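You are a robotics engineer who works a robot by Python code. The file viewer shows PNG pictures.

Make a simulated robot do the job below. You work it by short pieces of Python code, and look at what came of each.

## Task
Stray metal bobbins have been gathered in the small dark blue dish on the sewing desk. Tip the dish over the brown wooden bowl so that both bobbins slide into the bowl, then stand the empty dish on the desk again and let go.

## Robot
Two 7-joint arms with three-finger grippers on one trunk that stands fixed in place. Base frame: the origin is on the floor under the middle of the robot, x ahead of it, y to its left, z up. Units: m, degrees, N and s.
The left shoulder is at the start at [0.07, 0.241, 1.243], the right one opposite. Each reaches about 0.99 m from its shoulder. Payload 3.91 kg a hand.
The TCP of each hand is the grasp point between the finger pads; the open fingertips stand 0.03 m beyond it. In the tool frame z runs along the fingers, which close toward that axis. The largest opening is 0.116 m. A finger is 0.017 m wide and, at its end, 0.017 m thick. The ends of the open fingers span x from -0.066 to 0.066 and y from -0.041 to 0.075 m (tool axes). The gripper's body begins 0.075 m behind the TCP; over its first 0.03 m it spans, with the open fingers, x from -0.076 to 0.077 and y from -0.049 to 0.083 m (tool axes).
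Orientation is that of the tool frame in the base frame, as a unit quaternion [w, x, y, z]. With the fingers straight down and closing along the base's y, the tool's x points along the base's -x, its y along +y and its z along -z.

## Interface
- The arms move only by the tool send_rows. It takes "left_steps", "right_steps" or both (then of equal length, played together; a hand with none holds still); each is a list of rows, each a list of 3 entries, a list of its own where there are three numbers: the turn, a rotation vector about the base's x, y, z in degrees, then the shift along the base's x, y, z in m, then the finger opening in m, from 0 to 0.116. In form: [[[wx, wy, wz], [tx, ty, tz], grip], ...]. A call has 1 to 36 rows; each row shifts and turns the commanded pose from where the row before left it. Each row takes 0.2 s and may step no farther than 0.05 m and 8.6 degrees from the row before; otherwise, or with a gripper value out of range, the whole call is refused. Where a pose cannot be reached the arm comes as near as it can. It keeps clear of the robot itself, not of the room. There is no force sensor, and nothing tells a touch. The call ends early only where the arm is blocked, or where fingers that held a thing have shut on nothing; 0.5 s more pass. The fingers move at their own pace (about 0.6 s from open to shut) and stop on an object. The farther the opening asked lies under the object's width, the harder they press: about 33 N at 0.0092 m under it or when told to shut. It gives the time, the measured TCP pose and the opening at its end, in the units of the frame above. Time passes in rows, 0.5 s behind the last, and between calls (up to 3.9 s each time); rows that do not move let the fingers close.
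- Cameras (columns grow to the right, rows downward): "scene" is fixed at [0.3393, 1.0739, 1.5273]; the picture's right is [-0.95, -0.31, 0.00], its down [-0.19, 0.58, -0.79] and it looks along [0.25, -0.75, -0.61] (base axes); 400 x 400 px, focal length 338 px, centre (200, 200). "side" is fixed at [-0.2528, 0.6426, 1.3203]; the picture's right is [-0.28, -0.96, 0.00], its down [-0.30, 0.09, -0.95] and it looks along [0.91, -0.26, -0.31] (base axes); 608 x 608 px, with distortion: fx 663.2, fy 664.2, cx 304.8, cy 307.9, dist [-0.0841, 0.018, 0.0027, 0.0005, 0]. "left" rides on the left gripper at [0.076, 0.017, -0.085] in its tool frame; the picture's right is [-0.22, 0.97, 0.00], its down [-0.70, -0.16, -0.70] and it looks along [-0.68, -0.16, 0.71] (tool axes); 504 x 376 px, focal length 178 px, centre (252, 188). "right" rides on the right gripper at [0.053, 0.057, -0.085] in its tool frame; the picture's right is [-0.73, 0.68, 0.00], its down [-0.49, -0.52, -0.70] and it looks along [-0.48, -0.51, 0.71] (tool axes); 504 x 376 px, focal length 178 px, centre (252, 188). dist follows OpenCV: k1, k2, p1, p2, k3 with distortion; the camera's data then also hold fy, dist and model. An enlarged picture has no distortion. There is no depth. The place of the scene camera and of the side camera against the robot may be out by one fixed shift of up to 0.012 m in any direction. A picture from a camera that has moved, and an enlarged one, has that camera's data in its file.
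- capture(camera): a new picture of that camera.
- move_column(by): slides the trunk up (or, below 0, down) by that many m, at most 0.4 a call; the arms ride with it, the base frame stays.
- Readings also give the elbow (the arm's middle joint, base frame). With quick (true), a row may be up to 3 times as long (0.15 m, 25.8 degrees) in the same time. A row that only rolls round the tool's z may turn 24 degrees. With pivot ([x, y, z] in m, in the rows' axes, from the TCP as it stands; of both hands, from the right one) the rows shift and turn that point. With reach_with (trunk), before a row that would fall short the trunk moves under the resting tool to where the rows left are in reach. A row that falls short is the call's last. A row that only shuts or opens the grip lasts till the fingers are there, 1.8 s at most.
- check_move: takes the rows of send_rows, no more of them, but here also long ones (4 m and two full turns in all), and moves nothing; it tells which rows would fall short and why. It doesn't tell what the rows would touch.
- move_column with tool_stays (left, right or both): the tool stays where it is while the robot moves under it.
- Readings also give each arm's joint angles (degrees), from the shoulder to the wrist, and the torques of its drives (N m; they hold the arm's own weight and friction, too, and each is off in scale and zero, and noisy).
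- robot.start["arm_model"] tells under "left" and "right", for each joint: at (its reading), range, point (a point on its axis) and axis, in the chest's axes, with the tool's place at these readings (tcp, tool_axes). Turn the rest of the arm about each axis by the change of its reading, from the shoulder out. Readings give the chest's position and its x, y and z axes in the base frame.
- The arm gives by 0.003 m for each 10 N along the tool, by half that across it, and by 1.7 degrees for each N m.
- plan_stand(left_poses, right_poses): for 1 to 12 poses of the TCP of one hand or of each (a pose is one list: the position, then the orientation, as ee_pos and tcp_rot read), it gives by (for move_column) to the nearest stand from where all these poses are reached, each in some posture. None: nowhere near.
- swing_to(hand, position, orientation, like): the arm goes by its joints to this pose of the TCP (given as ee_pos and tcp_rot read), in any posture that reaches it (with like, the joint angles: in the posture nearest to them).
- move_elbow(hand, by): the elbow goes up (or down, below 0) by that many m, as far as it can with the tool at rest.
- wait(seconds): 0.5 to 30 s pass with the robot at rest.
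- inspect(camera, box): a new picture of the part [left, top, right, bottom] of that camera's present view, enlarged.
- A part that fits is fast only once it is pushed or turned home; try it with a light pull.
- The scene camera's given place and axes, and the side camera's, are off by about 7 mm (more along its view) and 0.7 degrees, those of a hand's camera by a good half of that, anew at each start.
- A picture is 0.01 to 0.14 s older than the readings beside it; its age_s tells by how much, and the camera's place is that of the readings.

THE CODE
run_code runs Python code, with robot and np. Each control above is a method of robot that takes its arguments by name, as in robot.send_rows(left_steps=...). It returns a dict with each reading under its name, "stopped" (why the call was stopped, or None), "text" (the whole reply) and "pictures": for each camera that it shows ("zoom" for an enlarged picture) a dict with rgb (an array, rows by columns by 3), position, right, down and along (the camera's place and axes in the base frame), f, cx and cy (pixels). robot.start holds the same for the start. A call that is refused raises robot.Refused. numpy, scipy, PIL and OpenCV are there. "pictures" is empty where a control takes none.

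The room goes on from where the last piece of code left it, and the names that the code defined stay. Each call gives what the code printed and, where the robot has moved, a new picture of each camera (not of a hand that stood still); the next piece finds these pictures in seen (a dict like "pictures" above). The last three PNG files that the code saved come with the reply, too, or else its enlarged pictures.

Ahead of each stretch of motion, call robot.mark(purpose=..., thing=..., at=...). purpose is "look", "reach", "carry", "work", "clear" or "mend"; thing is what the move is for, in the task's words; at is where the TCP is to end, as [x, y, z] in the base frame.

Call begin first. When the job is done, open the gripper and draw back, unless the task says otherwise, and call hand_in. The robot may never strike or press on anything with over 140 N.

Request:
begin()

```text
The code runs in /workdir/runs/start0.
time_s: 0.0
left_ee_pos: [0.3487, 0.5258, 1.3047]
left_tcp_rot: [-0.001, 0.001, 1.0, 0.001]
left_width: 0.1157
left_joint angles: [169.9, -12.0, -57.6, 110.3, 41.7, -89.0, -35.2]
left_joint torques: [15.89, -5.71, -2.52, -9.84, 0.03, -0.03, 0.05]
left_elbow: [0.1514, 0.1929, 1.6034]
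right_ee_pos: [0.614, -0.2398, 1.132]
right_tcp_rot: [-0.001, 0.0, 1.0, 0.001]
right_width: 0.1159
right_joint angles: [152.3, 4.2, 3.5, 97.1, 11.1, -65.0, 22.6]
right_joint torques: [15.79, -2.09, -1.01, -7.38, 0.01, 0.05, -0.07]
right_elbow: [0.27, -0.2671, 1.5558]
trunk travel left (down, up): [-0.78, 0.06]
chest position: [0.0041, 0.0005, 1.2429]
chest axes: [[1.0, 0.0, -0.0032], [0.0, 1.0, -0.0004], [0.0032, 0.0004, 1.0]]
at 0 s; pictures: scene, right, left, side
```

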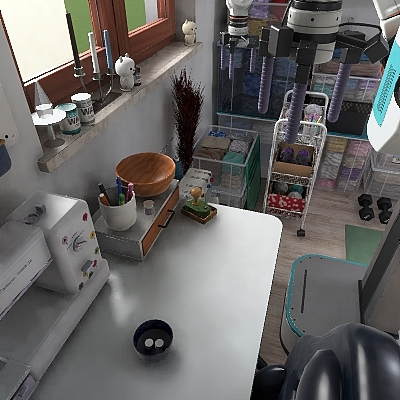

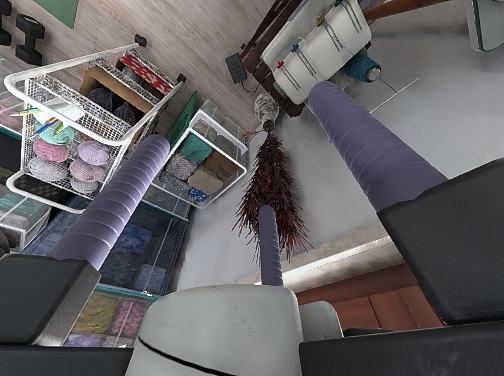

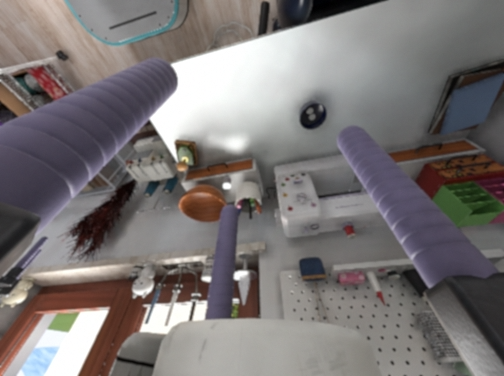

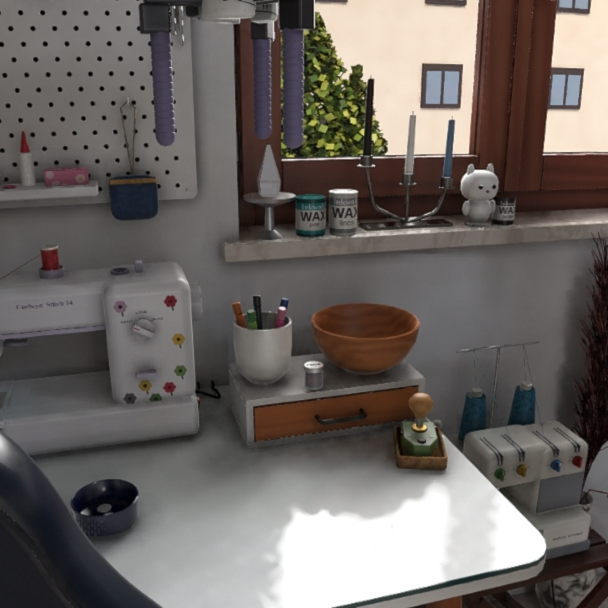

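```python
import json
from PIL import Image
S=robot.start
print(S.keys())
print(S['arm_model'])
for k,v in S['pictures'].items():
    print(k,{a:b for a,b in v.items() if a!='rgb'})
Z={}
def zoom(cam,box,name):
    r=robot.inspect(camera=cam,box=box)
    p=r['pictures']['zoom']
    Z[name]=p
    Image.fromarray(p['rgb']).save(name+'.png')
    print(name,p['rgb'].shape,{a:b for a,b in p.items() if a!='rgb'})
    return p
zoom('scene',[120,305,187,372],'sc_dish')
zoom('side',[55,455,157,557],'si_dish')
zoom('left',[271,84,355,147],'l_dish')
```

```text
dict_keys(['stopped', 'text', 'time_s', 'left_ee_pos', 'left_tcp_rot', 'left_width', 'left_joint angles', 'left_joint torques', 'left_elbow', 'right_ee_pos', 'right_tcp_rot', 'right_width', 'right_joint angles', 'right_joint torques', 'right_elbow', 'trunk travel left (down, up)', 'chest position', 'chest axes', 'pictures', 'arm_model'])
{'left': {'at': [169.92, -11.96, -57.64, 110.28, 41.73, -89.04, -35.19], 'range': [[-66.0, 170.0], [-23.0, 147.0], [-147.0, 147.0], [2.0, 144.0], [-164.0, 164.0], [-164.0, 164.0], [-172.0, 172.0]], 'point': [[0.066, 0.1645, 0.0007], [0.066, 0.2404, 0.0007], [0.0847, 0.2174, 0.1077], [0.1464, 0.1904, 0.36], [0.2157, 0.2991, 0.3581], [0.3389, 0.5237, 0.2897], [0.3392, 0.5238, 0.2347]], 'axis': [[0.0, -1.0, -0.0004], [-0.9851, -0.0001, 0.1718], [-0.1681, 0.2077, -0.9637], [-0.8131, 0.5235, 0.2546], [-0.4646, -0.8471, 0.2581], [0.4953, -0.7092, 0.5017], [-0.0061, -0.0021, 1.0]], 'slides': [False, False, False, False, False, False, False], 'tcp': [0.3403, 0.5242, 0.0647], 'tool_axes': [[-1.0, 0.001, -0.0061], [0.0009, 1.0, 0.0021], [0.0061, 0.0021, -1.0]]}, 'right': {'at': [152.26, 4.22, 3.55, 97.09, 11.1, -64.95, 22.55], 'range': [[-66.0, 170.0], [-23.0, 147.0], [-147.0, 147.0], [2.0, 144.0], [-164.0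, 164.0], [-164.0, 164.0], [-172.0, 172.0]], 'point': [[0.066, -0.1656, 0.0005], [0.066, -0.2415, 0.0005], [0.1172, -0.2498, 0.0987], [0.2656, -0.2669, 0.3128], [0.3868, -0.2603, 0.2693], [0.605, -0.2416, 0.1199], [0.6053, -0.2415, 0.0649]], 'axis': [[0.0, -1.0, -0.0004], [0.8866, 0.0002, -0.4626], [0.4613, -0.074, 0.8841], [-0.0209, 0.9953, 0.0942], [0.8233, 0.0706, -0.5632], [0.3349, -0.7995, -0.4986], [0.0054, 0.0003, -1.0]], 'slides': [False, False, False, False, False, False, False], 'tcp': [0.6063, -0.2415, -0.105], 'tool_axes': [[-1.0, -0.0002, -0.0054], [-0.0002, 1.0, 0.0003], [0.0054, 0.0003, -1.0]]}}
scene {'position': array([0.3393, 1.0739, 1.5273]), 'right': array([-0.95  , -0.3122,  0.    ]), 'down': array([-0.1906,  0.5801, -0.7919]), 'along': array([ 0.2472, -0.7523, -0.6106]), 'f': 337.7, 'cx': 200.0, 'cy': 200.0, 'age_s': 0.057}
right {'position': array([ 0.562 , -0.1835,  1.2179]), 'right': array([ 0.7299,  0.6835, -0.0018]), 'down': array([ 0.4896, -0.5211,  0.6991]), 'along': array([ 0.4769, -0.5112, -0.7149]), 'f': 178.3, 'cx': 252.0, 'cy': 188.0, 'age_s': 0.045}
left {'position': array([0.274 , 0.5435, 1.3896]), 'right': array([0.2258, 0.9741, 0.003 ]), 'down': array([ 0.6945, -0.1632,  0.7008]), 'along': array([ 0.6832, -0.1562, -0.7133]), 'f': 178.3, 'cx': 252.0, 'cy': 188.0, 'age_s': 0.048}
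side {'position': array([-0.2528,  0.6426,  1.3203]), 'right': array([-0.2788, -0.9603,  0.    ]), 'down': array([-0.3009,  0.0874, -0.9496]), 'along': array([ 0.912 , -0.2648, -0.3134]), 'f': 663.2, 'cx': 304.8, 'cy': 307.9, 'fy': 664.2, 'dist': array([-0.0841,  0.018 ,  0.0027,  0.0005,  0.    ]), 'model': 'radial', 'age_s': 0.102}
sc_dish (400, 400, 3) {'position': array([0.3393, 1.0739, 1.5273]), 'right': array([-0.95  , -0.3122,  0.    ]), 'down': array([-0.1906,  0.5801, -0.7919]), 'along': array([ 0.2472, -0.7523, -0.6106]), 'f': 2016.3, 'cx': 477.6, 'cy': -626.9, 'age_s': 0.057}
si_dish (608, 608, 3) {'position': array([-0.2528,  0.6426,  1.3203]), 'right': array([-0.2788, -0.9603,  0.    ]), 'down': array([-0.3009,  0.0874, -0.9496]), 'along': array([ 0.912 , -0.2648, -0.3134]), 'f': 3787.0, 'cx': 1458.2, 'cy': -842.4, 'age_s': 0.102}
l_dish (376, 504, 3) {'position': array([0.274 , 0.5435, 1.3896]), 'right': array([0.2258, 0.9741, 0.003 ]), 'down': array([ 0.6945, -0.1632,  0.7008]), 'along': array([ 0.6832, -0.1562, -0.7133]), 'f': 1064.1, 'cx': -112.1, 'cy': 620.7, 'age_s': 0.048}
at 0 s; pictures: sc_dish.png, si_dish.png, l_dish.png
```

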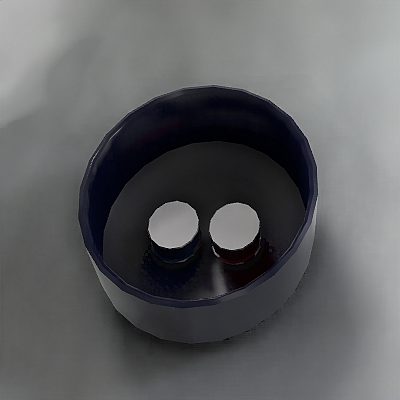

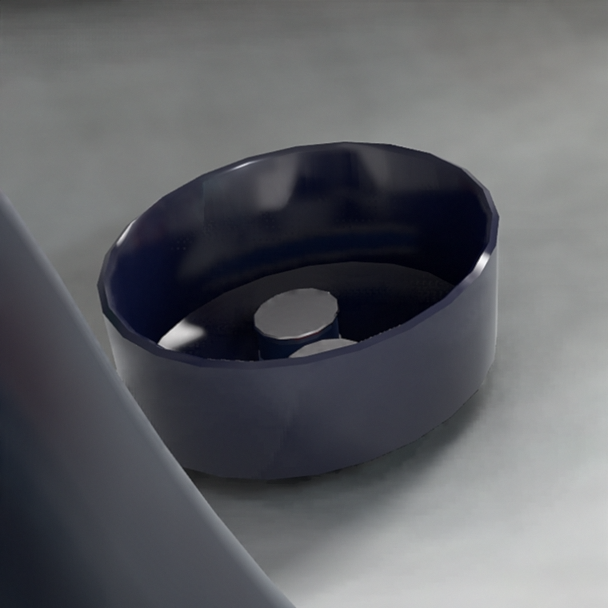

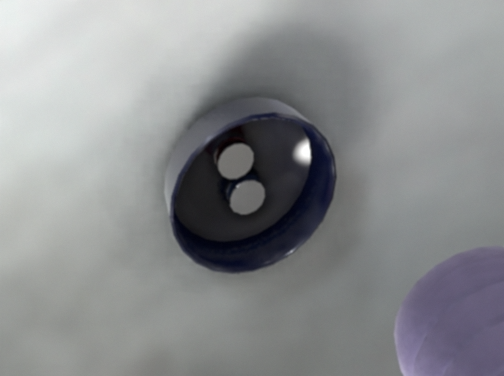

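```python
zoom('scene',[90,140,200,250],'sc_bowl')
zoom('side',[220,260,440,480],'si_bowl')
zoom('left',[160,145,280,235],'l_bowl')
```

```text
sc_bowl (400, 400, 3) {'position': array([0.3393, 1.0739, 1.5273]), 'right': array([-0.95  , -0.3122,  0.    ]), 'down': array([-0.1906,  0.5801, -0.7919]), 'along': array([ 0.2472, -0.7523, -0.6106]), 'f': 1228.1, 'cx': 400.0, 'cy': 218.2, 'age_s': 0.057}
si_bowl (608, 608, 3) {'position': array([-0.2528,  0.6426,  1.3203]), 'right': array([-0.2788, -0.9603,  0.    ]), 'down': array([-0.3009,  0.0874, -0.9496]), 'along': array([ 0.912 , -0.2648, -0.3134]), 'f': 1820.8, 'cx': 234.1, 'cy': 132.6, 'age_s': 0.102}
l_bowl (376, 504, 3) {'position': array([0.274 , 0.5435, 1.3896]), 'right': array([0.2258, 0.9741, 0.003 ]), 'down': array([ 0.6945, -0.1632,  0.7008]), 'along': array([ 0.6832, -0.1562, -0.7133]), 'f': 744.9, 'cx': 385.7, 'cy': 179.6, 'age_s': 0.048}
at 0 s; pictures: sc_bowl.png, si_bowl.png, l_bowl.png
```

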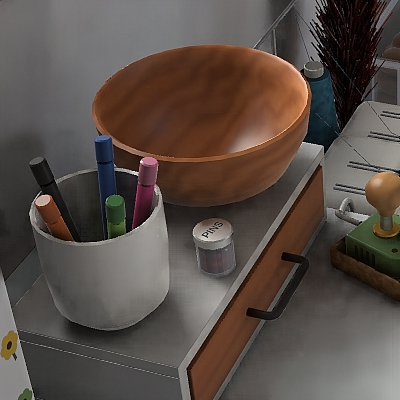

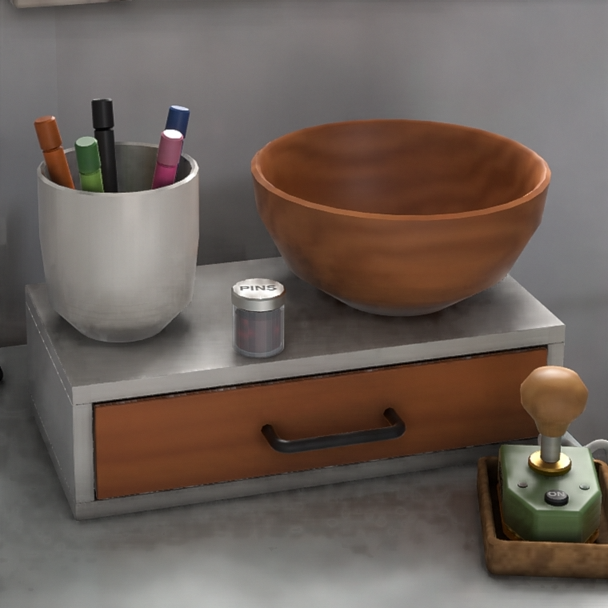

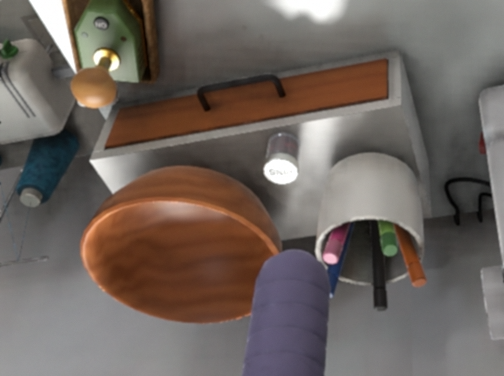

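```python
from scipy.optimize import least_squares
from scipy.spatial.transform import Rotation as Rot
np.set_printoptions(precision=4,suppress=True)
def ray(p,u,v):
    fy=p.get('fy',p['f'])
    x=(u-p['cx'])/p['f'];y=(v-p['cy'])/fy
    if 'dist' in p:
        import cv2
        x,y=cv2.undistortPoints(np.array([[[x,y]]],float),np.eye(3),np.array(p['dist']))[0,0]
    d=np.array(p['along'])+x*np.array(p['right'])+y*np.array(p['down'])
    return np.array(p['position']),d/np.linalg.norm(d)
def proj(p,X):
    X=np.atleast_2d(X)-p['position']
    z=X@p['along'];x=X@p['right']/z;y=X@p['down']/z
    if 'dist' in p:
        k1,k2,p1,p2,k3=p['dist'];r2=x*x+y*y;s=1+k1*r2+k2*r2**2
        x,y=x*s+2*p1*x*y+p2*(r2+2*x*x),y*s+p1*(r2+2*y*y)+2*p2*x*y
    return np.stack([p['cx']+p['f']*x,p['cy']+p.get('fy',p['f'])*y],1)
def tri(obs):
    A=np.zeros((3,3));b=np.zeros(3);rs=[]
    for p,u,v in obs:
        o,d=ray(p,u,v);M=np.eye(3)-np.outer(d,d);A+=M;b+=M@o;rs.append((o,M))
    X=np.linalg.solve(A,b)
    return X,[round(float(np.linalg.norm(M@(X-o))),4) for o,M in rs]
def onz(p,u,v,z):
    o,d=ray(p,u,v);return o+d*(z-o[2])/d[2]
print('bob blue',tri([(Z['sc_dish'],173,224),(Z['si_dish'],296,313),(Z['l_dish'],247,197)]))
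print('bob red',tri([(Z['sc_dish'],234,226),(Z['l_dish'],235,160)]))
print('pins',tri([(Z['sc_bowl'],213,230),(Z['si_bowl'],258,289),(Z['l_bowl'],281,172)]))
print('box corner FL top',tri([(Z['sc_bowl'],180,368),(Z['si_bowl'],73,388),(Z['l_bowl'],401,104)]))
print('box corner FR top',tri([(Z['sc_bowl'],323,146),(Z['si_bowl'],565,325),(Z['l_bowl'],90,159)]))
print('box corner FL bot',tri([(Z['si_bowl'],77,519),(Z['l_bowl'],399,52)]))
print('black pen',tri([(Z['sc_bowl'],37,161),(Z['si_bowl'],102,100),(Z['l_bowl'],381,307)]))
print('pink pen',tri([(Z['sc_bowl'],149,161),(Z['si_bowl'],172,133),(Z['l_bowl'],330,258)]))
print('blue pen',tri([(Z['sc_bowl'],103,139),(Z['si_bowl'],179,108)]))
print('knob',tri([(Z['sc_bowl'],384,190),(Z['si_bowl'],554,394),(Z['l_bowl'],94,88)]))
def circfit(obs,x0):
    def res(q):
        out=[]
        for p,pts in obs:
            th=np.linspace(0,2*np.pi,720)
            C=np.stack([q[0]+q[3]*np.cos(th),q[1]+q[3]*np.sin(th),q[2]+0*th],1)
            uv=proj(p,C);dist=np.linalg.norm(q[:3]-p['position'])
            for pt in pts:
                out.append(np.min(np.linalg.norm(uv-pt,axis=1))/p['f']*dist)
        return np.array(out)
    r=least_squares(res,x0,diff_step=1e-4);return r.x,r.fun
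dish_obs=[(Z['sc_dish'],[(79,208),(88,165),(125,115),(165,92),(210,85),(270,101),(305,137),(318,190),(305,238),(262,281),(195,305),(130,294),(92,258)]),
(Z['si_dish'],[(98,285),(120,237),(190,180),(270,152),(345,142),(430,153),(482,183),(499,220),(480,275),(400,332),(270,367),(160,355),(112,322)]),
(Z['l_dish'],[(171,215),(181,175),(210,138),(265,113),(310,123),(336,165),(325,215),(285,257),(235,273),(190,258)])]
print('dish rim',circfit(dish_obs,[0.55,0.55,0.8,0.045]))
bowl_obs=[(Z['sc_bowl'],[(92,109),(105,82),(150,56),(210,44),(270,54),(305,78),(311,100),(298,125),(250,152),(185,162),(125,149)]),
(Z['si_bowl'],[(251,166),(275,140),(330,123),(390,119),(470,127),(530,149),(551,175),(530,200),(470,216),(400,220),(320,210),(270,191)]),
(Z['l_bowl'],[(82,250),(95,216),(150,197),(210,203),(260,230),(240,320),(195,323),(140,310),(98,283)])]
print('bowl rim',circfit(bowl_obs,[0.75,0.2,0.9,0.08]))
```

```text
bob blue (array([0.589 , 0.6965, 0.7563]), [0.0039, 0.0032, 0.0058])
bob red (array([0.5663, 0.6894, 0.7492]), [0.0044, 0.0044])
pins (array([0.7476, 0.3341, 0.8705]), [0.0052, 0.0029, 0.0075])
box corner FL top (array([0.7223, 0.4589, 0.8307]), [0.0046, 0.0025, 0.0068])
box corner FR top (array([0.7227, 0.1334, 0.8318]), [0.0076, 0.0033, 0.01])
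box corner FL bot (array([0.7089, 0.4606, 0.7524]), [0.0019, 0.0019])
black pen (array([0.8563, 0.4078, 0.9672]), [0.0052, 0.003, 0.0077])
pink pen (array([0.7706, 0.3822, 0.9695]), [0.005, 0.0034, 0.0077])
blue pen (array([0.8246, 0.3658, 0.9711]), [0.0012, 0.0012])
knob (array([0.6424, 0.1798, 0.8279]), [0.0078, 0.0029, 0.0096])
dish rim (array([ 0.577 ,  0.6931,  0.7825, -0.047 ]), array([0.004 , 0.0033, 0.0024, 0.0013, 0.0006, 0.0026, 0.004 , 0.0036,
       0.0023, 0.002 , 0.0003, 0.0032, 0.0043, 0.0018, 0.0004, 0.0015,
       0.0018, 0.0021, 0.0022, 0.002 , 0.001 , 0.0007, 0.0025, 0.0032,
       0.0038, 0.0039, 0.0008, 0.003 , 0.0052, 0.007 , 0.0052, 0.0002,
       0.0047, 0.0069, 0.0068, 0.0038]))
bowl rim (array([0.8047, 0.2198, 0.9223, 0.1003]), array([0.0056, 0.0067, 0.0051, 0.0049, 0.0013, 0.0029, 0.0068, 0.0074,
       0.0064, 0.0043, 0.0024, 0.0002, 0.0002, 0.0012, 0.001 , 0.0004,
       0.0016, 0.0039, 0.0021, 0.0018, 0.001 , 0.0006, 0.0005, 0.0037,
       0.0109, 0.0087, 0.0064, 0.0014, 0.0065, 0.0074, 0.0068, 0.003 ]))
at 0 s; pictures: none, as the robot has not moved
```

```python
zoom('scene',[240,0,400,160],'sc_hand')
zoom('side',[120,0,330,210],'si_hand')
im=Image.fromarray(S['pictures']['left']['rgb']).resize((1512,1128),Image.LANCZOS);im.save('l_full.png')
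```

```text
sc_hand (400, 400, 3) {'position': array([0.3393, 1.0739, 1.5273]), 'right': array([-0.95  , -0.3122,  0.    ]), 'down': array([-0.1906,  0.5801, -0.7919]), 'along': array([ 0.2472, -0.7523, -0.6106]), 'f': 844.3, 'cx': -100.0, 'cy': 500.0, 'age_s': 0.057}
si_hand (608, 608, 3) {'position': array([-0.2528,  0.6426,  1.3203]), 'right': array([-0.2788, -0.9603,  0.    ]), 'down': array([-0.3009,  0.0874, -0.9496]), 'along': array([ 0.912 , -0.2648, -0.3134]), 'f': 1844.9, 'cx': 532.5, 'cy': 880.7, 'age_s': 0.102}
at 0 s; pictures: sc_hand.png, si_hand.png, l_full.png
```

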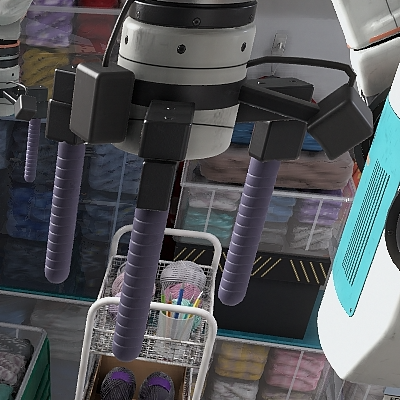

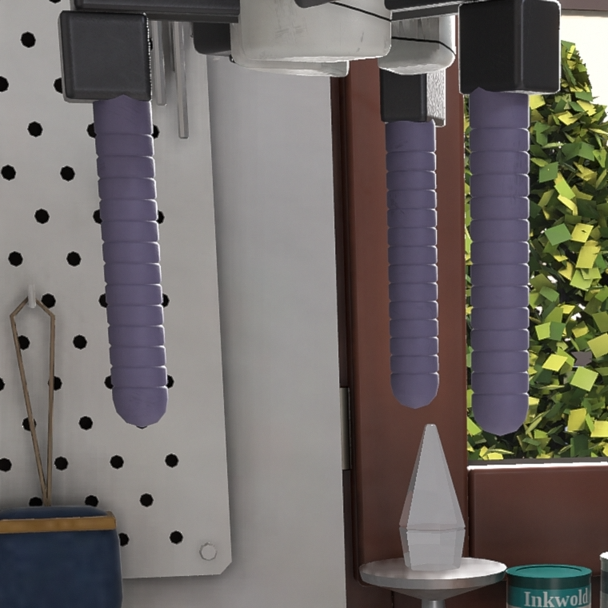

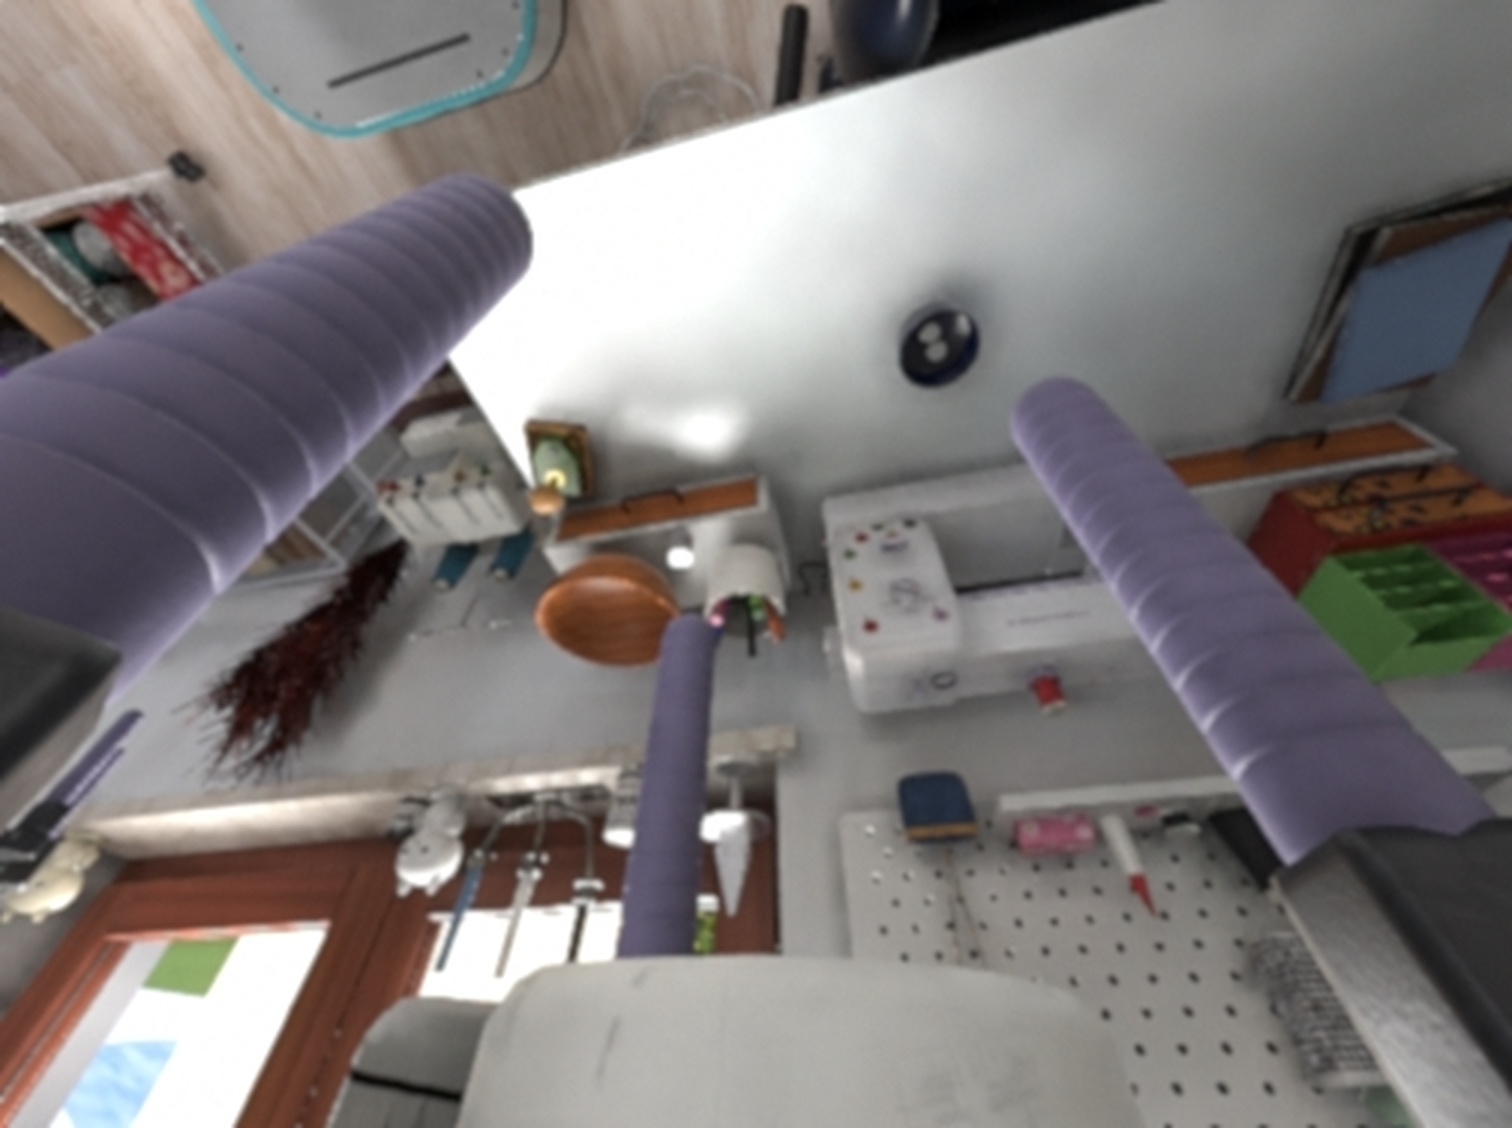

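```python
Image.fromarray(S['pictures']['scene']['rgb']).resize((1200,1200),Image.LANCZOS).save('sc_full.png')
Image.fromarray(S['pictures']['side']['rgb']).resize((1216,1216),Image.LANCZOS).save('si_full.png')
```

```text
at 0 s; pictures: sc_full.png, si_full.png
```

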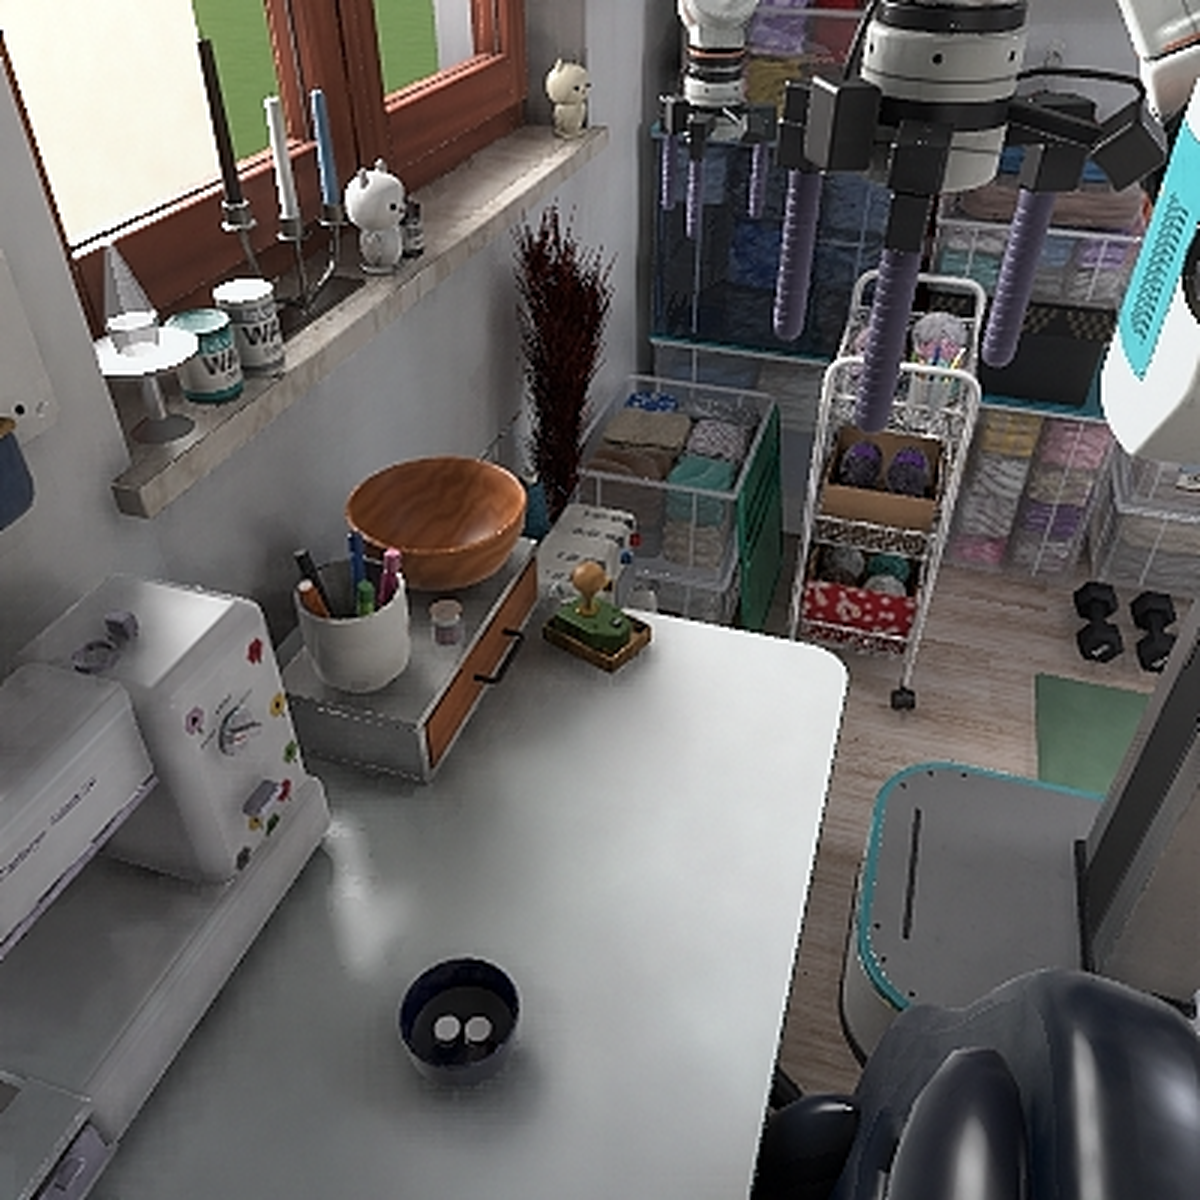

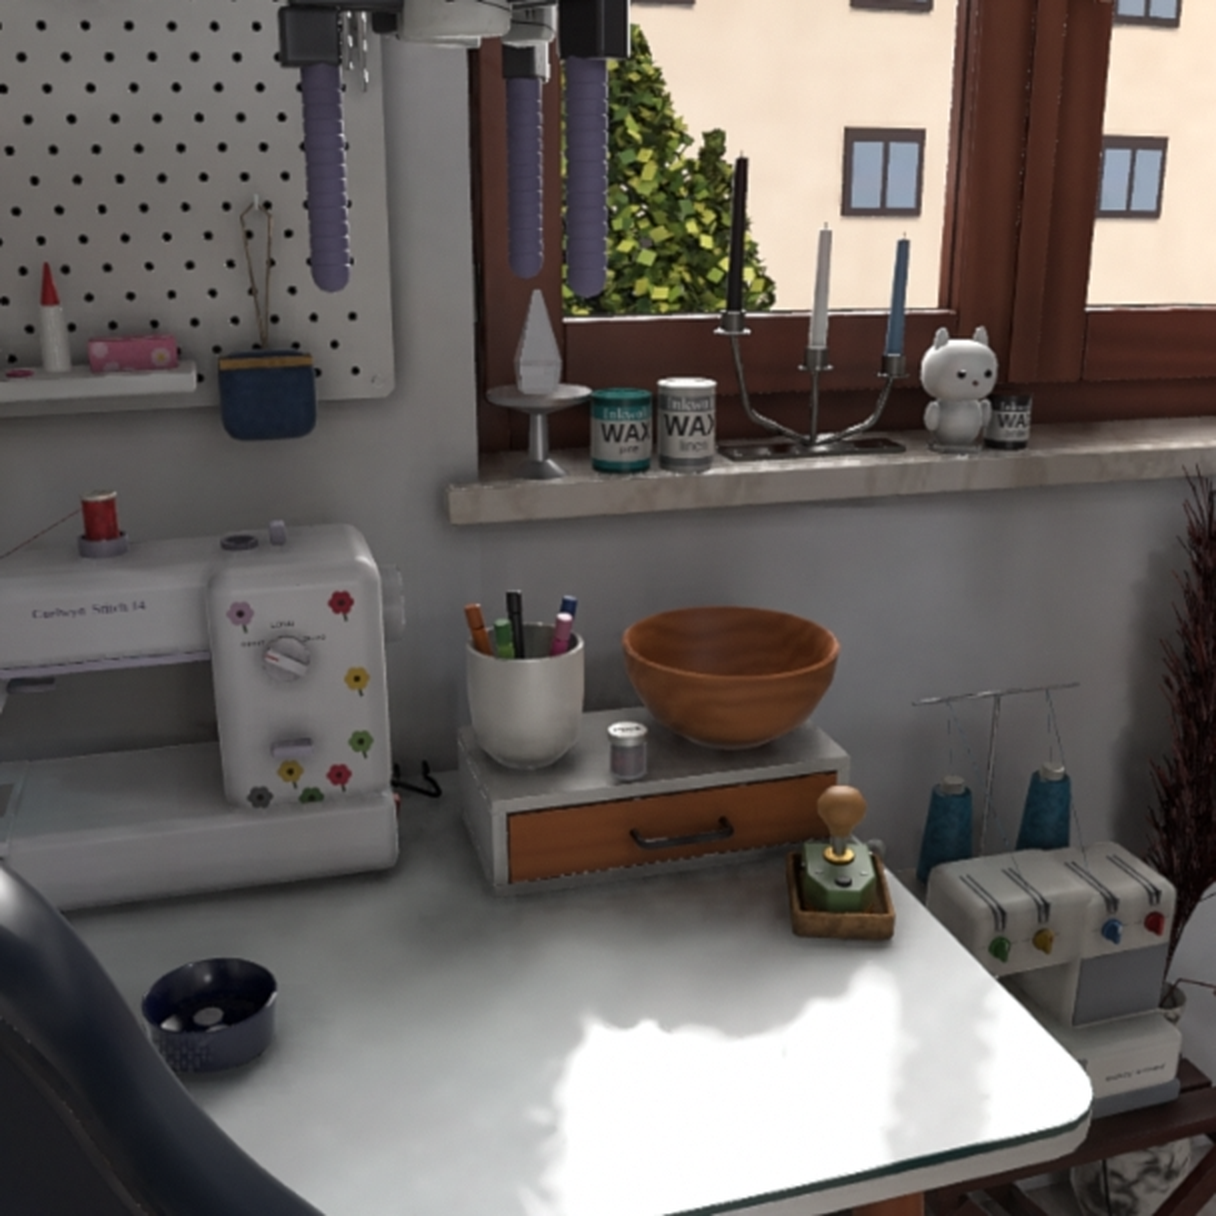

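```python
zoom('scene',[205,25,272,92],'sc_rhand')
def Rq(q): return Rot.from_quat([q[1],q[2],q[3],q[0]]).as_matrix()
def tips(pos,q,w,zt=0.0215):
    r=w/2+0.0085
    return np.array([np.array(pos)+Rq(q)@np.array([r*np.cos(a),r*np.sin(a),zt]) for a in np.radians([90,-30,210])])
TL=tips(S['left_ee_pos'],S['left_tcp_rot'],S['left_width']);TR=tips(S['right_ee_pos'],S['right_tcp_rot'],S['right_width'])
P0=S['pictures']
print(proj(Z['sc_hand'],TL),proj(Z['si_hand'],TL),proj(P0['left'],TL)*3,proj(Z['sc_rhand'],TR),proj(P0['left'],TR)*3,sep='\n')
```

```text
sc_rhand (400, 400, 3) {'position': array([0.3393, 1.0739, 1.5273]), 'right': array([-0.95  , -0.3122,  0.    ]), 'down': array([-0.1906,  0.5801, -0.7919]), 'along': array([ 0.2472, -0.7523, -0.6106]), 'f': 2016.3, 'cx': -29.9, 'cy': 1044.8, 'age_s': 0.057}
[[132.3566 355.2852]
 [234.004  302.0249]
 [ 65.3338 280.8543]]
[[148.7226 397.2045]
 [506.2819 403.4919]
 [420.5032 383.0232]]
[[1042.977   427.3404]
 [ 499.1277  259.4976]
 [ 694.1894  641.7845]]
[[175.5611 331.5921]
 [297.0092 293.0239]
 [126.779  276.454 ]]
[[143.2051 719.172 ]
 [  1.9194 701.7849]
 [124.4624 754.9553]]
at 0 s; pictures: sc_rhand.png
```

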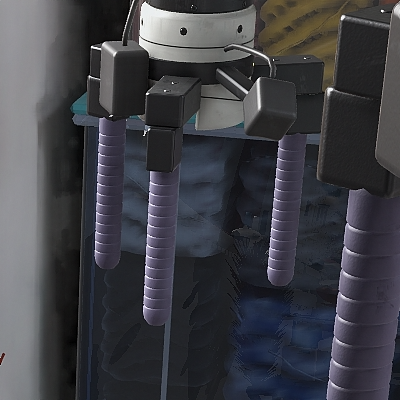

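```python
def scaled(p,s):
    q=dict(p);q['f']=p['f']*s;q['cx']=p['cx']*s;q['cy']=p['cy']*s
    if 'fy' in p:q['fy']=p['fy']*s
    return q
Z['sc_full']=scaled(P0['scene'],3);Z['si_full']=scaled(P0['side'],2);Z['l_full']=scaled(P0['left'],3)
def camof(n): return {'sc':0,'si':1,'l':2}[n.split('_')[0]]
def corr(p,c):
    # c: 6 params in the camera's own axes
    M=np.stack([p['right'],p['down'],p['along']],1)
    U,_,Vt=np.linalg.svd(M);M=U@Vt
    M2=M@Rot.from_rotvec(c[3:]).as_matrix()
    q=dict(p);q['position']=p['position']+M@c[:3];q['right'],q['down'],q['along']=M2.T
    return q
known=[(TL[0],[('sc_hand',126,348),('si_hand',140,400),('l_full',1057,424)]),
(TL[1],[('sc_hand',232,294),('si_hand',500,407),('l_full',466,241)]),
(TL[2],[('sc_hand',57,272),('si_hand',414,384),('l_full',689,641)]),
(TR[0],[('sc_rhand',155,313)]),(TR[1],[('sc_rhand',281,275)]),(TR[2],[('sc_rhand',107,257)])]
free={'bobB':[('sc_dish',173,224),('si_dish',296,313),('l_dish',247,197)],
'bobR':[('sc_dish',234,226),('l_dish',235,160)],
'pins':[('sc_bowl',213,230),('si_bowl',258,289),('l_bowl',281,172)],
'FL':[('sc_bowl',180,368),('si_bowl',73,388),('l_bowl',401,104)],
'FR':[('sc_bowl',323,146),('si_bowl',565,325),('l_bowl',90,159)],
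'FLb':[('sc_full',428,783),('si_bowl',77,519),('l_bowl',399,52)],
'black':[('sc_bowl',37,161),('si_bowl',102,100),('l_bowl',381,307)],
'pink':[('sc_bowl',149,161),('si_bowl',172,133),('l_bowl',330,258)],
'knob':[('sc_bowl',384,190),('si_bowl',554,394),('l_bowl',94,88)],
'sill_top':[('sc_full',137,489),('si_full',452,490),('l_full',797,742)],
'sill_bot':[('sc_full',148,517),('si_full',453,525)],
'crystal':[('sc_full',108,247),('si_full',537,290),('l_full',731,914)],
'flower':[('sc_full',256,650),('si_full',341,602),('l_full',870,626)],
'cathead':[('sc_full',375,200),('si_full',959,368),('l_full',428,858)],
'mach_corner':[('sc_full',325,790),('si_full',394,797),('l_full',826,512)],
}
def bundle(known,free):
    names=list(free)
    X0=np.array([tri([(Z[n],u,v) for n,u,v in free[k]])[0] for k in names])
    def res(x):
        C=x[:18].reshape(3,6);X=x[18:].reshape(-1,3);out=[]
        for i,(sp,sr) in enumerate([(0.008,0.7),(0.008,0.7),(0.003,0.4)]):
            out+=list(C[i,:3]/sp)+list(C[i,3:]/np.radians(sr))
        cc={}
        for Xi,obs in known+[(X[i],free[k]) for i,k in enumerate(names)]:
            for n,u,v in obs:
                if n not in cc: cc[n]=corr(Z[n],C[camof(n)])
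                p=cc[n];d=np.linalg.norm(Xi-p['position'])
                sig=max(0.0007/d,[0.0015,0.001,0.003][camof(n)])
                out+=list((proj(p,Xi)[0]-[u,v])/p['f']/sig)
        return np.array(out)
    r=least_squares(res,np.r_[np.zeros(18),X0.ravel()],loss='soft_l1')
    return r.x[:18].reshape(3,6),dict(zip(names,r.x[18:].reshape(-1,3))),r.fun
C,PT,f=bundle(known,free)
print(C[:,:3],np.degrees(C[:,3:]));print(np.round(f,1))
for k in PT:print(k,PT[k])
def cz(n): return corr(Z[n],C[camof(n)])
dobs=[(cz(n),o[1]) for n,o in zip(['sc_dish','si_dish','l_dish'],dish_obs)]
bobs=[(cz(n),o[1]) for n,o in zip(['sc_bowl','si_bowl','l_bowl'],bowl_obs)]
print(circfit(dobs,[0.577,0.69,0.785,0.047]));print(circfit(bobs,[0.8,0.22,0.92,0.1]))
```

```text
[[ 0.0055 -0.0019  0.0184]
 [ 0.0015 -0.0035  0.0016]
 [ 0.001  -0.0012  0.0066]] [[-0.2601  0.2949  0.2703]
 [-0.2053  0.0627 -0.0274]
 [-0.3326  0.0468 -0.1872]]
[ 0.7 -0.2  2.3 -0.4  0.4  0.4  0.2 -0.4  0.2 -0.3  0.1 -0.   0.3 -0.4
  2.2 -0.8  0.1 -0.5  0.4  0.3  0.3 -0.2 -0.6 -0.4 -0.7 -0.6 -0.3 -0.1
  2.2 -0.7  0.2  0.1  0.   0.2 -0.5  2.   0.4  0.1 -0.5 -0.3 -0.1  0.3
 -0.2 -0.2  0.   0.1  0.2 -0.2 -0.1 -0.1 -0.  -0.2 -0.2  0.   0.  -0.2
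 -0.2 -0.4 -0.1 -0.1 -0.1 -0.1 -0.3 -0.3  0.1 -0.  -0.1  0.1 -0.2  0.2
 -0.3  1.5  0.4 -0.9 -0.3 -1.   0.1  0.5 -0.  -0.2 -0.3  0.4  0.1  0.
  0.   0.1  0.1  0.2  0.1  0.3 -0.1 -0.  -0.2  0.3  0.2 -0.2 -0.8  0.7
 -1.   2.9 -0.   0.9  0.3 -0.6 -0.  -0.7  0.  -0.   0.3 -1.5  0.1  0.4
  0.3 -0.2  0.2  0.2  0.2 -0.2  0.3  0.   1.   0.1  0.3 -7.5 -0.4  4.1
  0.8  7.6]
bobB [0.5833 0.6921 0.7633]
bobR [0.5602 0.685  0.7621]
pins [0.7353 0.3375 0.8775]
FL [0.7115 0.4592 0.8382]
FR [0.7128 0.1392 0.8376]
FLb [0.7124 0.4584 0.7507]
black [0.8384 0.4108 0.9745]
pink [0.756  0.3857 0.9762]
knob [0.6352 0.1838 0.8326]
sill_top [0.9747 0.4407 1.0366]
sill_bot [0.9751 0.4393 1.0038]
crystal [1.0196 0.3432 1.2186]
flower [0.7817 0.5644 0.9968]
cathead [ 1.0187 -0.1234  1.1275]
mach_corner [0.7717 0.5328 0.8189]
(array([0.5715, 0.6887, 0.7885, 0.0457]), array([0.0003, 0.0004, 0.0001, 0.0002, 0.0003, 0.0001, 0.0002, 0.0009,
       0.0015, 0.0002, 0.0001, 0.0007, 0.0003, 0.0002, 0.0005, 0.0002,
       0.0001, 0.0001, 0.0002, 0.0003, 0.0005, 0.0007, 0.0001, 0.0002,
       0.0002, 0.0003, 0.0004, 0.0014, 0.0013, 0.0006, 0.0007, 0.0003,
       0.0003, 0.0002, 0.0005, 0.0006]))
(array([0.7921, 0.2243, 0.927 , 0.097 ]), array([0.0001, 0.0005, 0.0002, 0.001 , 0.0005, 0.0004, 0.    , 0.0002,
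       0.0005, 0.0005, 0.0013, 0.0004, 0.0007, 0.0005, 0.0006, 0.0005,
       0.0002, 0.0005, 0.0007, 0.0001, 0.0003, 0.0003, 0.0002, 0.0017,
       0.0013, 0.0005, 0.0006, 0.0006, 0.0027, 0.0005, 0.0012, 0.0014]))
at 0 s; pictures: none, as the robot has not moved
```

```python
# chair outline rays
for uv in [(0,865),(100,960),(200,1110),(320,1216)]:
    o,d=ray(cz('si_full'),*uv);print('side',[np.round(o+d*(x-o[0])/d[0],3) for x in (0.0,0.1,0.2)])
for uv in [(1070,972),(900,1020),(1200,1030),(970,1050)]:
    print('scene',[np.round(onz(cz('sc_full'),*uv,z),3) for z in (0.8,0.9,1.0,1.1,1.2)])
def Rz(a): return Rot.from_euler('z',a,degrees=True).as_matrix()
R0=np.diag([-1.,1,-1])
def quat(R):
    q=Rot.from_matrix(R).as_quat();return [q[3],q[0],q[1],q[2]]
def pourR(az,tilt):
    return Rz(az)@Rot.from_euler('y',-tilt,degrees=True).as_matrix()@Rz(-90)@R0
def rows_from(p0,Ra,poses,g):
    rows=[]
    for i,(p,R) in enumerate(poses):
        rows.append([list(map(float,np.degrees(Rot.from_matrix(R@Ra.T).as_rotvec()))),list(map(float,np.array(p)-p0)),float(g[i] if np.ndim(g) else g)])
        p0=np.array(p);Ra=R
    return rows
p0=np.array(S['left_ee_pos']);Rs=Rq(S['left_tcp_rot'])
for yaw in (0,-50,-100):
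    Rg=Rz(yaw)@R0
    poses=[([0.5715,0.6887,0.90],Rg),([0.5715,0.6887,0.788],Rg),([0.5715,0.66,0.92],Rg),([0.63,0.3,1.02],pourR(-10,0)),([0.76,0.23,1.02],pourR(-10,70)),([0.78,0.225,1.02],pourR(-10,115)),([0.79,0.225,1.04],pourR(-10,135))]
    r=robot.check_move(left_steps=rows_from(p0,Rs,poses,0.116));print(yaw,r)
```

```text
side [array([0.   , 0.692, 1.196]), array([0.1  , 0.712, 1.146]), array([0.2  , 0.733, 1.095])]
side [array([0.   , 0.676, 1.172]), array([0.1  , 0.69 , 1.112]), array([0.2  , 0.704, 1.051])]
side [array([0.   , 0.66 , 1.131]), array([0.1  , 0.668, 1.055]), array([0.2  , 0.676, 0.978])]
side [array([0.   , 0.637, 1.096]), array([0.1  , 0.636, 1.006]), array([0.2  , 0.634, 0.916])]
scene [array([0.126, 0.519, 0.8  ]), array([0.155, 0.594, 0.9  ]), array([0.185, 0.669, 1.   ]), array([0.215, 0.744, 1.1  ]), array([0.245, 0.819, 1.2  ])]
scene [array([0.249, 0.601, 0.8  ]), array([0.262, 0.664, 0.9  ]), array([0.274, 0.728, 1.   ]), array([0.287, 0.791, 1.1  ]), array([0.299, 0.855, 1.2  ])]
scene [array([0.035, 0.54 , 0.8  ]), array([0.078, 0.612, 0.9  ]), array([0.12 , 0.684, 1.   ]), array([0.162, 0.756, 1.1  ]), array([0.205, 0.828, 1.2  ])]
scene [array([0.198, 0.609, 0.8  ]), array([0.218, 0.671, 0.9  ]), array([0.237, 0.734, 1.   ]), array([0.257, 0.796, 1.1  ]), array([0.277, 0.859, 1.2  ])]
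0 {'stopped': None, 'text': 'every row is in reach', 'every row is in reach': '', 'pictures': {}}
-50 {'stopped': None, 'text': 'every row is in reach', 'every row is in reach': '', 'pictures': {}}
-100 {'stopped': None, 'text': 'every row is in reach', 'every row is in reach': '', 'pictures': {}}
at 0 s; pictures: scene, side
```

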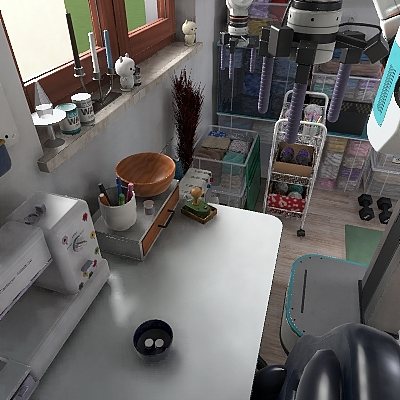

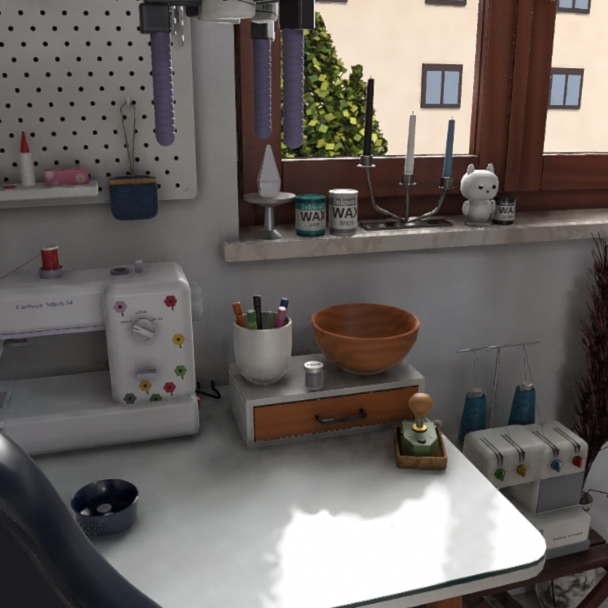

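```python
AM=S['arm_model']['left'];q0=np.array(AM['at']);lim=np.array(AM['range'])
def fk(q,chest=np.array(S['chest position'])):
    R=np.eye(3);t=np.zeros(3);ax=[];pt=[]
    for i in range(7):
        a=np.array(AM['axis'][i]);a=a/np.linalg.norm(a);p=np.array(AM['point'][i])
        ax.append(R@a);pt.append(R@p+t+chest)
        Ri=Rot.from_rotvec(a*np.radians(q[i]-q0[i])).as_matrix()
        t=t+R@(p-Ri@p);R=R@Ri
    return R@np.array(AM['tcp'])+t+chest,R@np.array(AM['tool_axes']).T,np.array(ax),np.array(pt)
def track(q,poses,n=20,verbose=True):
    q=np.array(q,float);p,R,_,_=fk(q)
    for P,RR in poses:
        P=np.array(P);w=Rot.from_matrix(RR@R.T).as_rotvec();mx=0;m6=999
        for s in np.linspace(0,1,n+1)[1:]:
            pt=p+(P-p)*s;Rt=Rot.from_rotvec(w*s).as_matrix()@R;qo=q.copy()
            for it in range(15):
                pc,Rc,ax,pts=fk(q)
                e=np.r_[pt-pc,Rot.from_matrix(Rt@Rc.T).as_rotvec()]
                J=np.vstack([np.cross(ax,pc-pts).T,ax.T])
                q=np.clip(q+np.degrees(J.T@np.linalg.solve(J@J.T+1e-5*np.eye(6),e)),lim[:,0],lim[:,1])
                if np.linalg.norm(e)<1e-5:break
            mx=max(mx,np.abs(q-qo).max());m6=min(m6,abs(q[5]))
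        p,R=P,RR
        if verbose:print(np.round(q),'elb',np.round(pts[3],2),'wr',np.round(pts[5],2),'maxstep',round(mx,1),'min6',round(m6),'err',round(np.linalg.norm(e),4))
    return q
for az in (10,-10,-25):
    Rg=pourR(az,0);print(az)
    poses=[([0.5715,0.6887,0.90],Rg),([0.5715,0.6887,0.788],Rg),([0.5715,0.66,0.92],Rg),([0.63,0.3,1.02],Rg),([0.76,0.23,1.02],pourR(az,20)),([0.76,0.23,1.02],pourR(az,45)),([0.76,0.23,1.02],pourR(az,70)),([0.78,0.225,1.02],pourR(az,115)),([0.79,0.225,1.04],pourR(az,135))]
    track(q0,poses)
```

```text
10
[ 118.   37.  -20.   63.   18.  -58. -108.] elb [0.34 0.47 1.35] wr [0.57 0.69 1.13] maxstep 5.5 min6 55 err 0.0
[ 100.   39.  -11.   52.   21.  -53. -111.] elb [0.35 0.48 1.26] wr [0.57 0.69 1.01] maxstep 1.0 min6 53 err 0.0
[ 123.   34.  -22.   70.   17.  -56. -107.] elb [0.34 0.46 1.38] wr [0.57 0.66 1.15] maxstep 1.4 min6 53 err 0.0
[138.  -2. -10.  95.  26. -52. -81.] elb [0.34 0.23 1.5 ] wr [0.63 0.3  1.25] maxstep 2.9 min6 49 err 0.0
[131. -11.  -8.  82.  25. -35. -79.] elb [0.37 0.18 1.46] wr [0.68 0.22 1.23] maxstep 0.9 min6 35 err 0.0
[135. -11.  -4. 100.  17.  10. -93.] elb [0.35 0.17 1.48] wr [0.6  0.2  1.18] maxstep 2.3 min6 1 err 0.0
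[128. -17.  -5. 107.   5.  53. -96.] elb [0.37 0.14 1.44] wr [0.55 0.19 1.1 ] maxstep 2.3 min6 13 err 0.0
[  99.  -23.  -18.   85.   -2.  112. -116.] elb [0.42 0.11 1.27] wr [0.58 0.19 0.92] maxstep 3.4 min6 56 err 0.0011
[  87.  -23.  -29.   67.   -2.  128. -126.] elb [0.42 0.11 1.2 ] wr [0.63 0.2  0.88] maxstep 1.1 min6 113 err 0.0
-10
[ 119.   40.  -16.   63.   11.  -58. -124.] elb [0.33 0.49 1.35] wr [0.57 0.69 1.13] maxstep 5.5 min6 55 err 0.0
[ 100.   42.   -6.   52.   13.  -53. -127.] elb [0.35 0.49 1.26] wr [0.57 0.69 1.01] maxstep 1.1 min6 53 err 0.0
[ 125.   37.  -18.   70.   10.  -56. -122.] elb [0.33 0.47 1.38] wr [0.57 0.66 1.15] maxstep 1.5 min6 53 err 0.0
[139.   2.  -7.  95.  18. -52. -96.] elb [0.34 0.25 1.5 ] wr [0.63 0.3  1.25] maxstep 2.9 min6 48 err 0.0
[131.  -1.  -1.  83.  18. -34. -99.] elb [0.37 0.24 1.46] wr [0.68 0.24 1.23] maxstep 0.9 min6 34 err 0.0
[ 134.   13.    8.  100.    5.   11. -120.] elb [0.35 0.32 1.47] wr [0.6  0.26 1.18] maxstep 2.3 min6 0 err 0.0
[ 125.   27.   16.  107.  -26.   50. -128.] elb [0.36 0.4  1.41] wr [0.55 0.27 1.1 ] maxstep 2.2 min6 13 err 0.0
[  98.   23.   23.   86.  -72.  111. -141.] elb [0.42 0.37 1.26] wr [0.58 0.26 0.92] maxstep 3.3 min6 54 err 0.0
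[  87.   18.   26.   67.  -87.  131. -148.] elb [0.43 0.34 1.2 ] wr [0.63 0.25 0.88] maxstep 1.1 min6 112 err 0.0
-25
[ 120.   42.  -13.   63.    5.  -58. -136.] elb [0.32 0.5  1.35] wr [0.57 0.69 1.13] maxstep 6.2 min6 55 err 0.0
[ 101.   44.   -3.   52.    8.  -53. -140.] elb [0.34 0.5  1.26] wr [0.57 0.69 1.01] maxstep 1.1 min6 53 err 0.0
[ 126.   39.  -15.   70.    4.  -56. -134.] elb [0.32 0.48 1.38] wr [0.57 0.66 1.15] maxstep 1.5 min6 53 err 0.0
[ 139.    5.   -4.   95.   12.  -52. -107.] elb [0.34 0.27 1.5 ] wr [0.63 0.3  1.25] maxstep 2.9 min6 49 err 0.0
[ 130.    6.    4.   81.   14.  -37. -112.] elb [0.37 0.28 1.46] wr [0.69 0.26 1.23] maxstep 0.8 min6 37 err 0.0
[ 131.   27.   16.   97.    1.    0. -136.] elb [0.34 0.4  1.44] wr [0.62 0.3  1.18] maxstep 2.0 min6 0 err 0.0
[ 109.   53.   44.  103.  -32.   23. -146.] elb [0.3  0.52 1.3 ] wr [0.57 0.32 1.1 ] maxstep 2.3 min6 2 err 0.0
[  73.   47.   68.   81. -103.   73. -124.] elb [0.33 0.49 1.15] wr [0.6  0.31 0.92] maxstep 4.8 min6 25 err 0.0
[  66.   36.   73.   63. -119.   97. -125.] elb [0.36 0.43 1.11] wr [0.65 0.29 0.88] maxstep 1.2 min6 74 err 0.0
at 0 s; pictures: none, as the robot has not moved
```

```python
from scipy.interpolate import CubicSpline, PchipInterpolator
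def prof(n,ramp=0.3):
    t=(np.arange(n)+0.5)/n
    v=np.minimum(1,np.minimum(t,1-t)/ramp);v=np.sin(v*np.pi/2)
    s=np.cumsum(v);return s/s[-1]
def bez(P,s):
    P=[np.array(p,float) for p in P]
    while len(P)>1:P=[a*(1-s)+b*s for a,b in zip(P[:-1],P[1:])]
    return P[0]
def mx(rows): return max(np.linalg.norm(r[0]) for r in rows),max(np.linalg.norm(r[1]) for r in rows),len(rows)
AZ=-8
Rg=pourR(AZ,0)
cmd_p,cmd_R=p0.copy(),Rs.copy()
def go(poses,g,**kw):
    global cmd_p,cmd_R,last
    rows=rows_from(cmd_p,cmd_R,poses,g);print(mx(rows))
    last=robot.send_rows(left_steps=rows,**kw)
    cmd_p,cmd_R=np.array(poses[-1][0],float),poses[-1][1]
    print(last['text']);return last
T=np.array([0.5715,0.6887,0.865])
w=Rot.from_matrix(Rg@Rs.T).as_rotvec()
poses=[(bez([p0,[0.55,0.673,1.09],T],s),Rot.from_rotvec(w*s).as_matrix()@Rs) for s in prof(17)]
print(robot.check_move(left_steps=rows_from(cmd_p,cmd_R,poses,0.116))['text'])
robot.mark(purpose='reach',thing='small dark blue dish',at=[0.5715,0.6887,0.788])
go(poses,0.116)
```

```text
every row is in reach
(np.float64(7.349590367452034), np.float64(0.0440147156258297), 17)
time_s: 4.6
left_ee_pos: [0.5715, 0.6884, 0.8659]
left_tcp_rot: [0.001, 0.753, 0.658, -0.003]
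left_width: 0.1157
left_joint angles: [114.1, 36.3, -20.6, 62.4, 22.5, -55.1, -129.3]
left_joint torques: [35.14, -7.41, -0.66, -7.72, -0.03, 0.0, -0.03]
left_elbow: [0.3479, 0.4688, 1.3354]
right_ee_pos: [0.614, -0.2393, 1.1323]
right_tcp_rot: [-0.001, 0.0, 1.0, 0.001]
right_width: 0.1159
right_joint angles: [152.4, 4.3, 3.5, 97.3, 11.0, -64.9, 22.5]
right_joint torques: [15.54, -2.29, -1.15, -7.26, 0.05, 0.04, -0.06]
right_elbow: [0.2708, -0.2662, 1.5569]
left joints allow a turn about the tool's z of: [70.0, -310.0]
trunk travel left (down, up): [-0.78, 0.06]
chest position: [0.0058, 0.0013, 1.2436]
chest axes: [[1.0, 0.0, -0.0042], [0.0, 1.0, -0.0015], [0.0042, 0.0015, 1.0]]
at 5 s; pictures: scene, left, side
```

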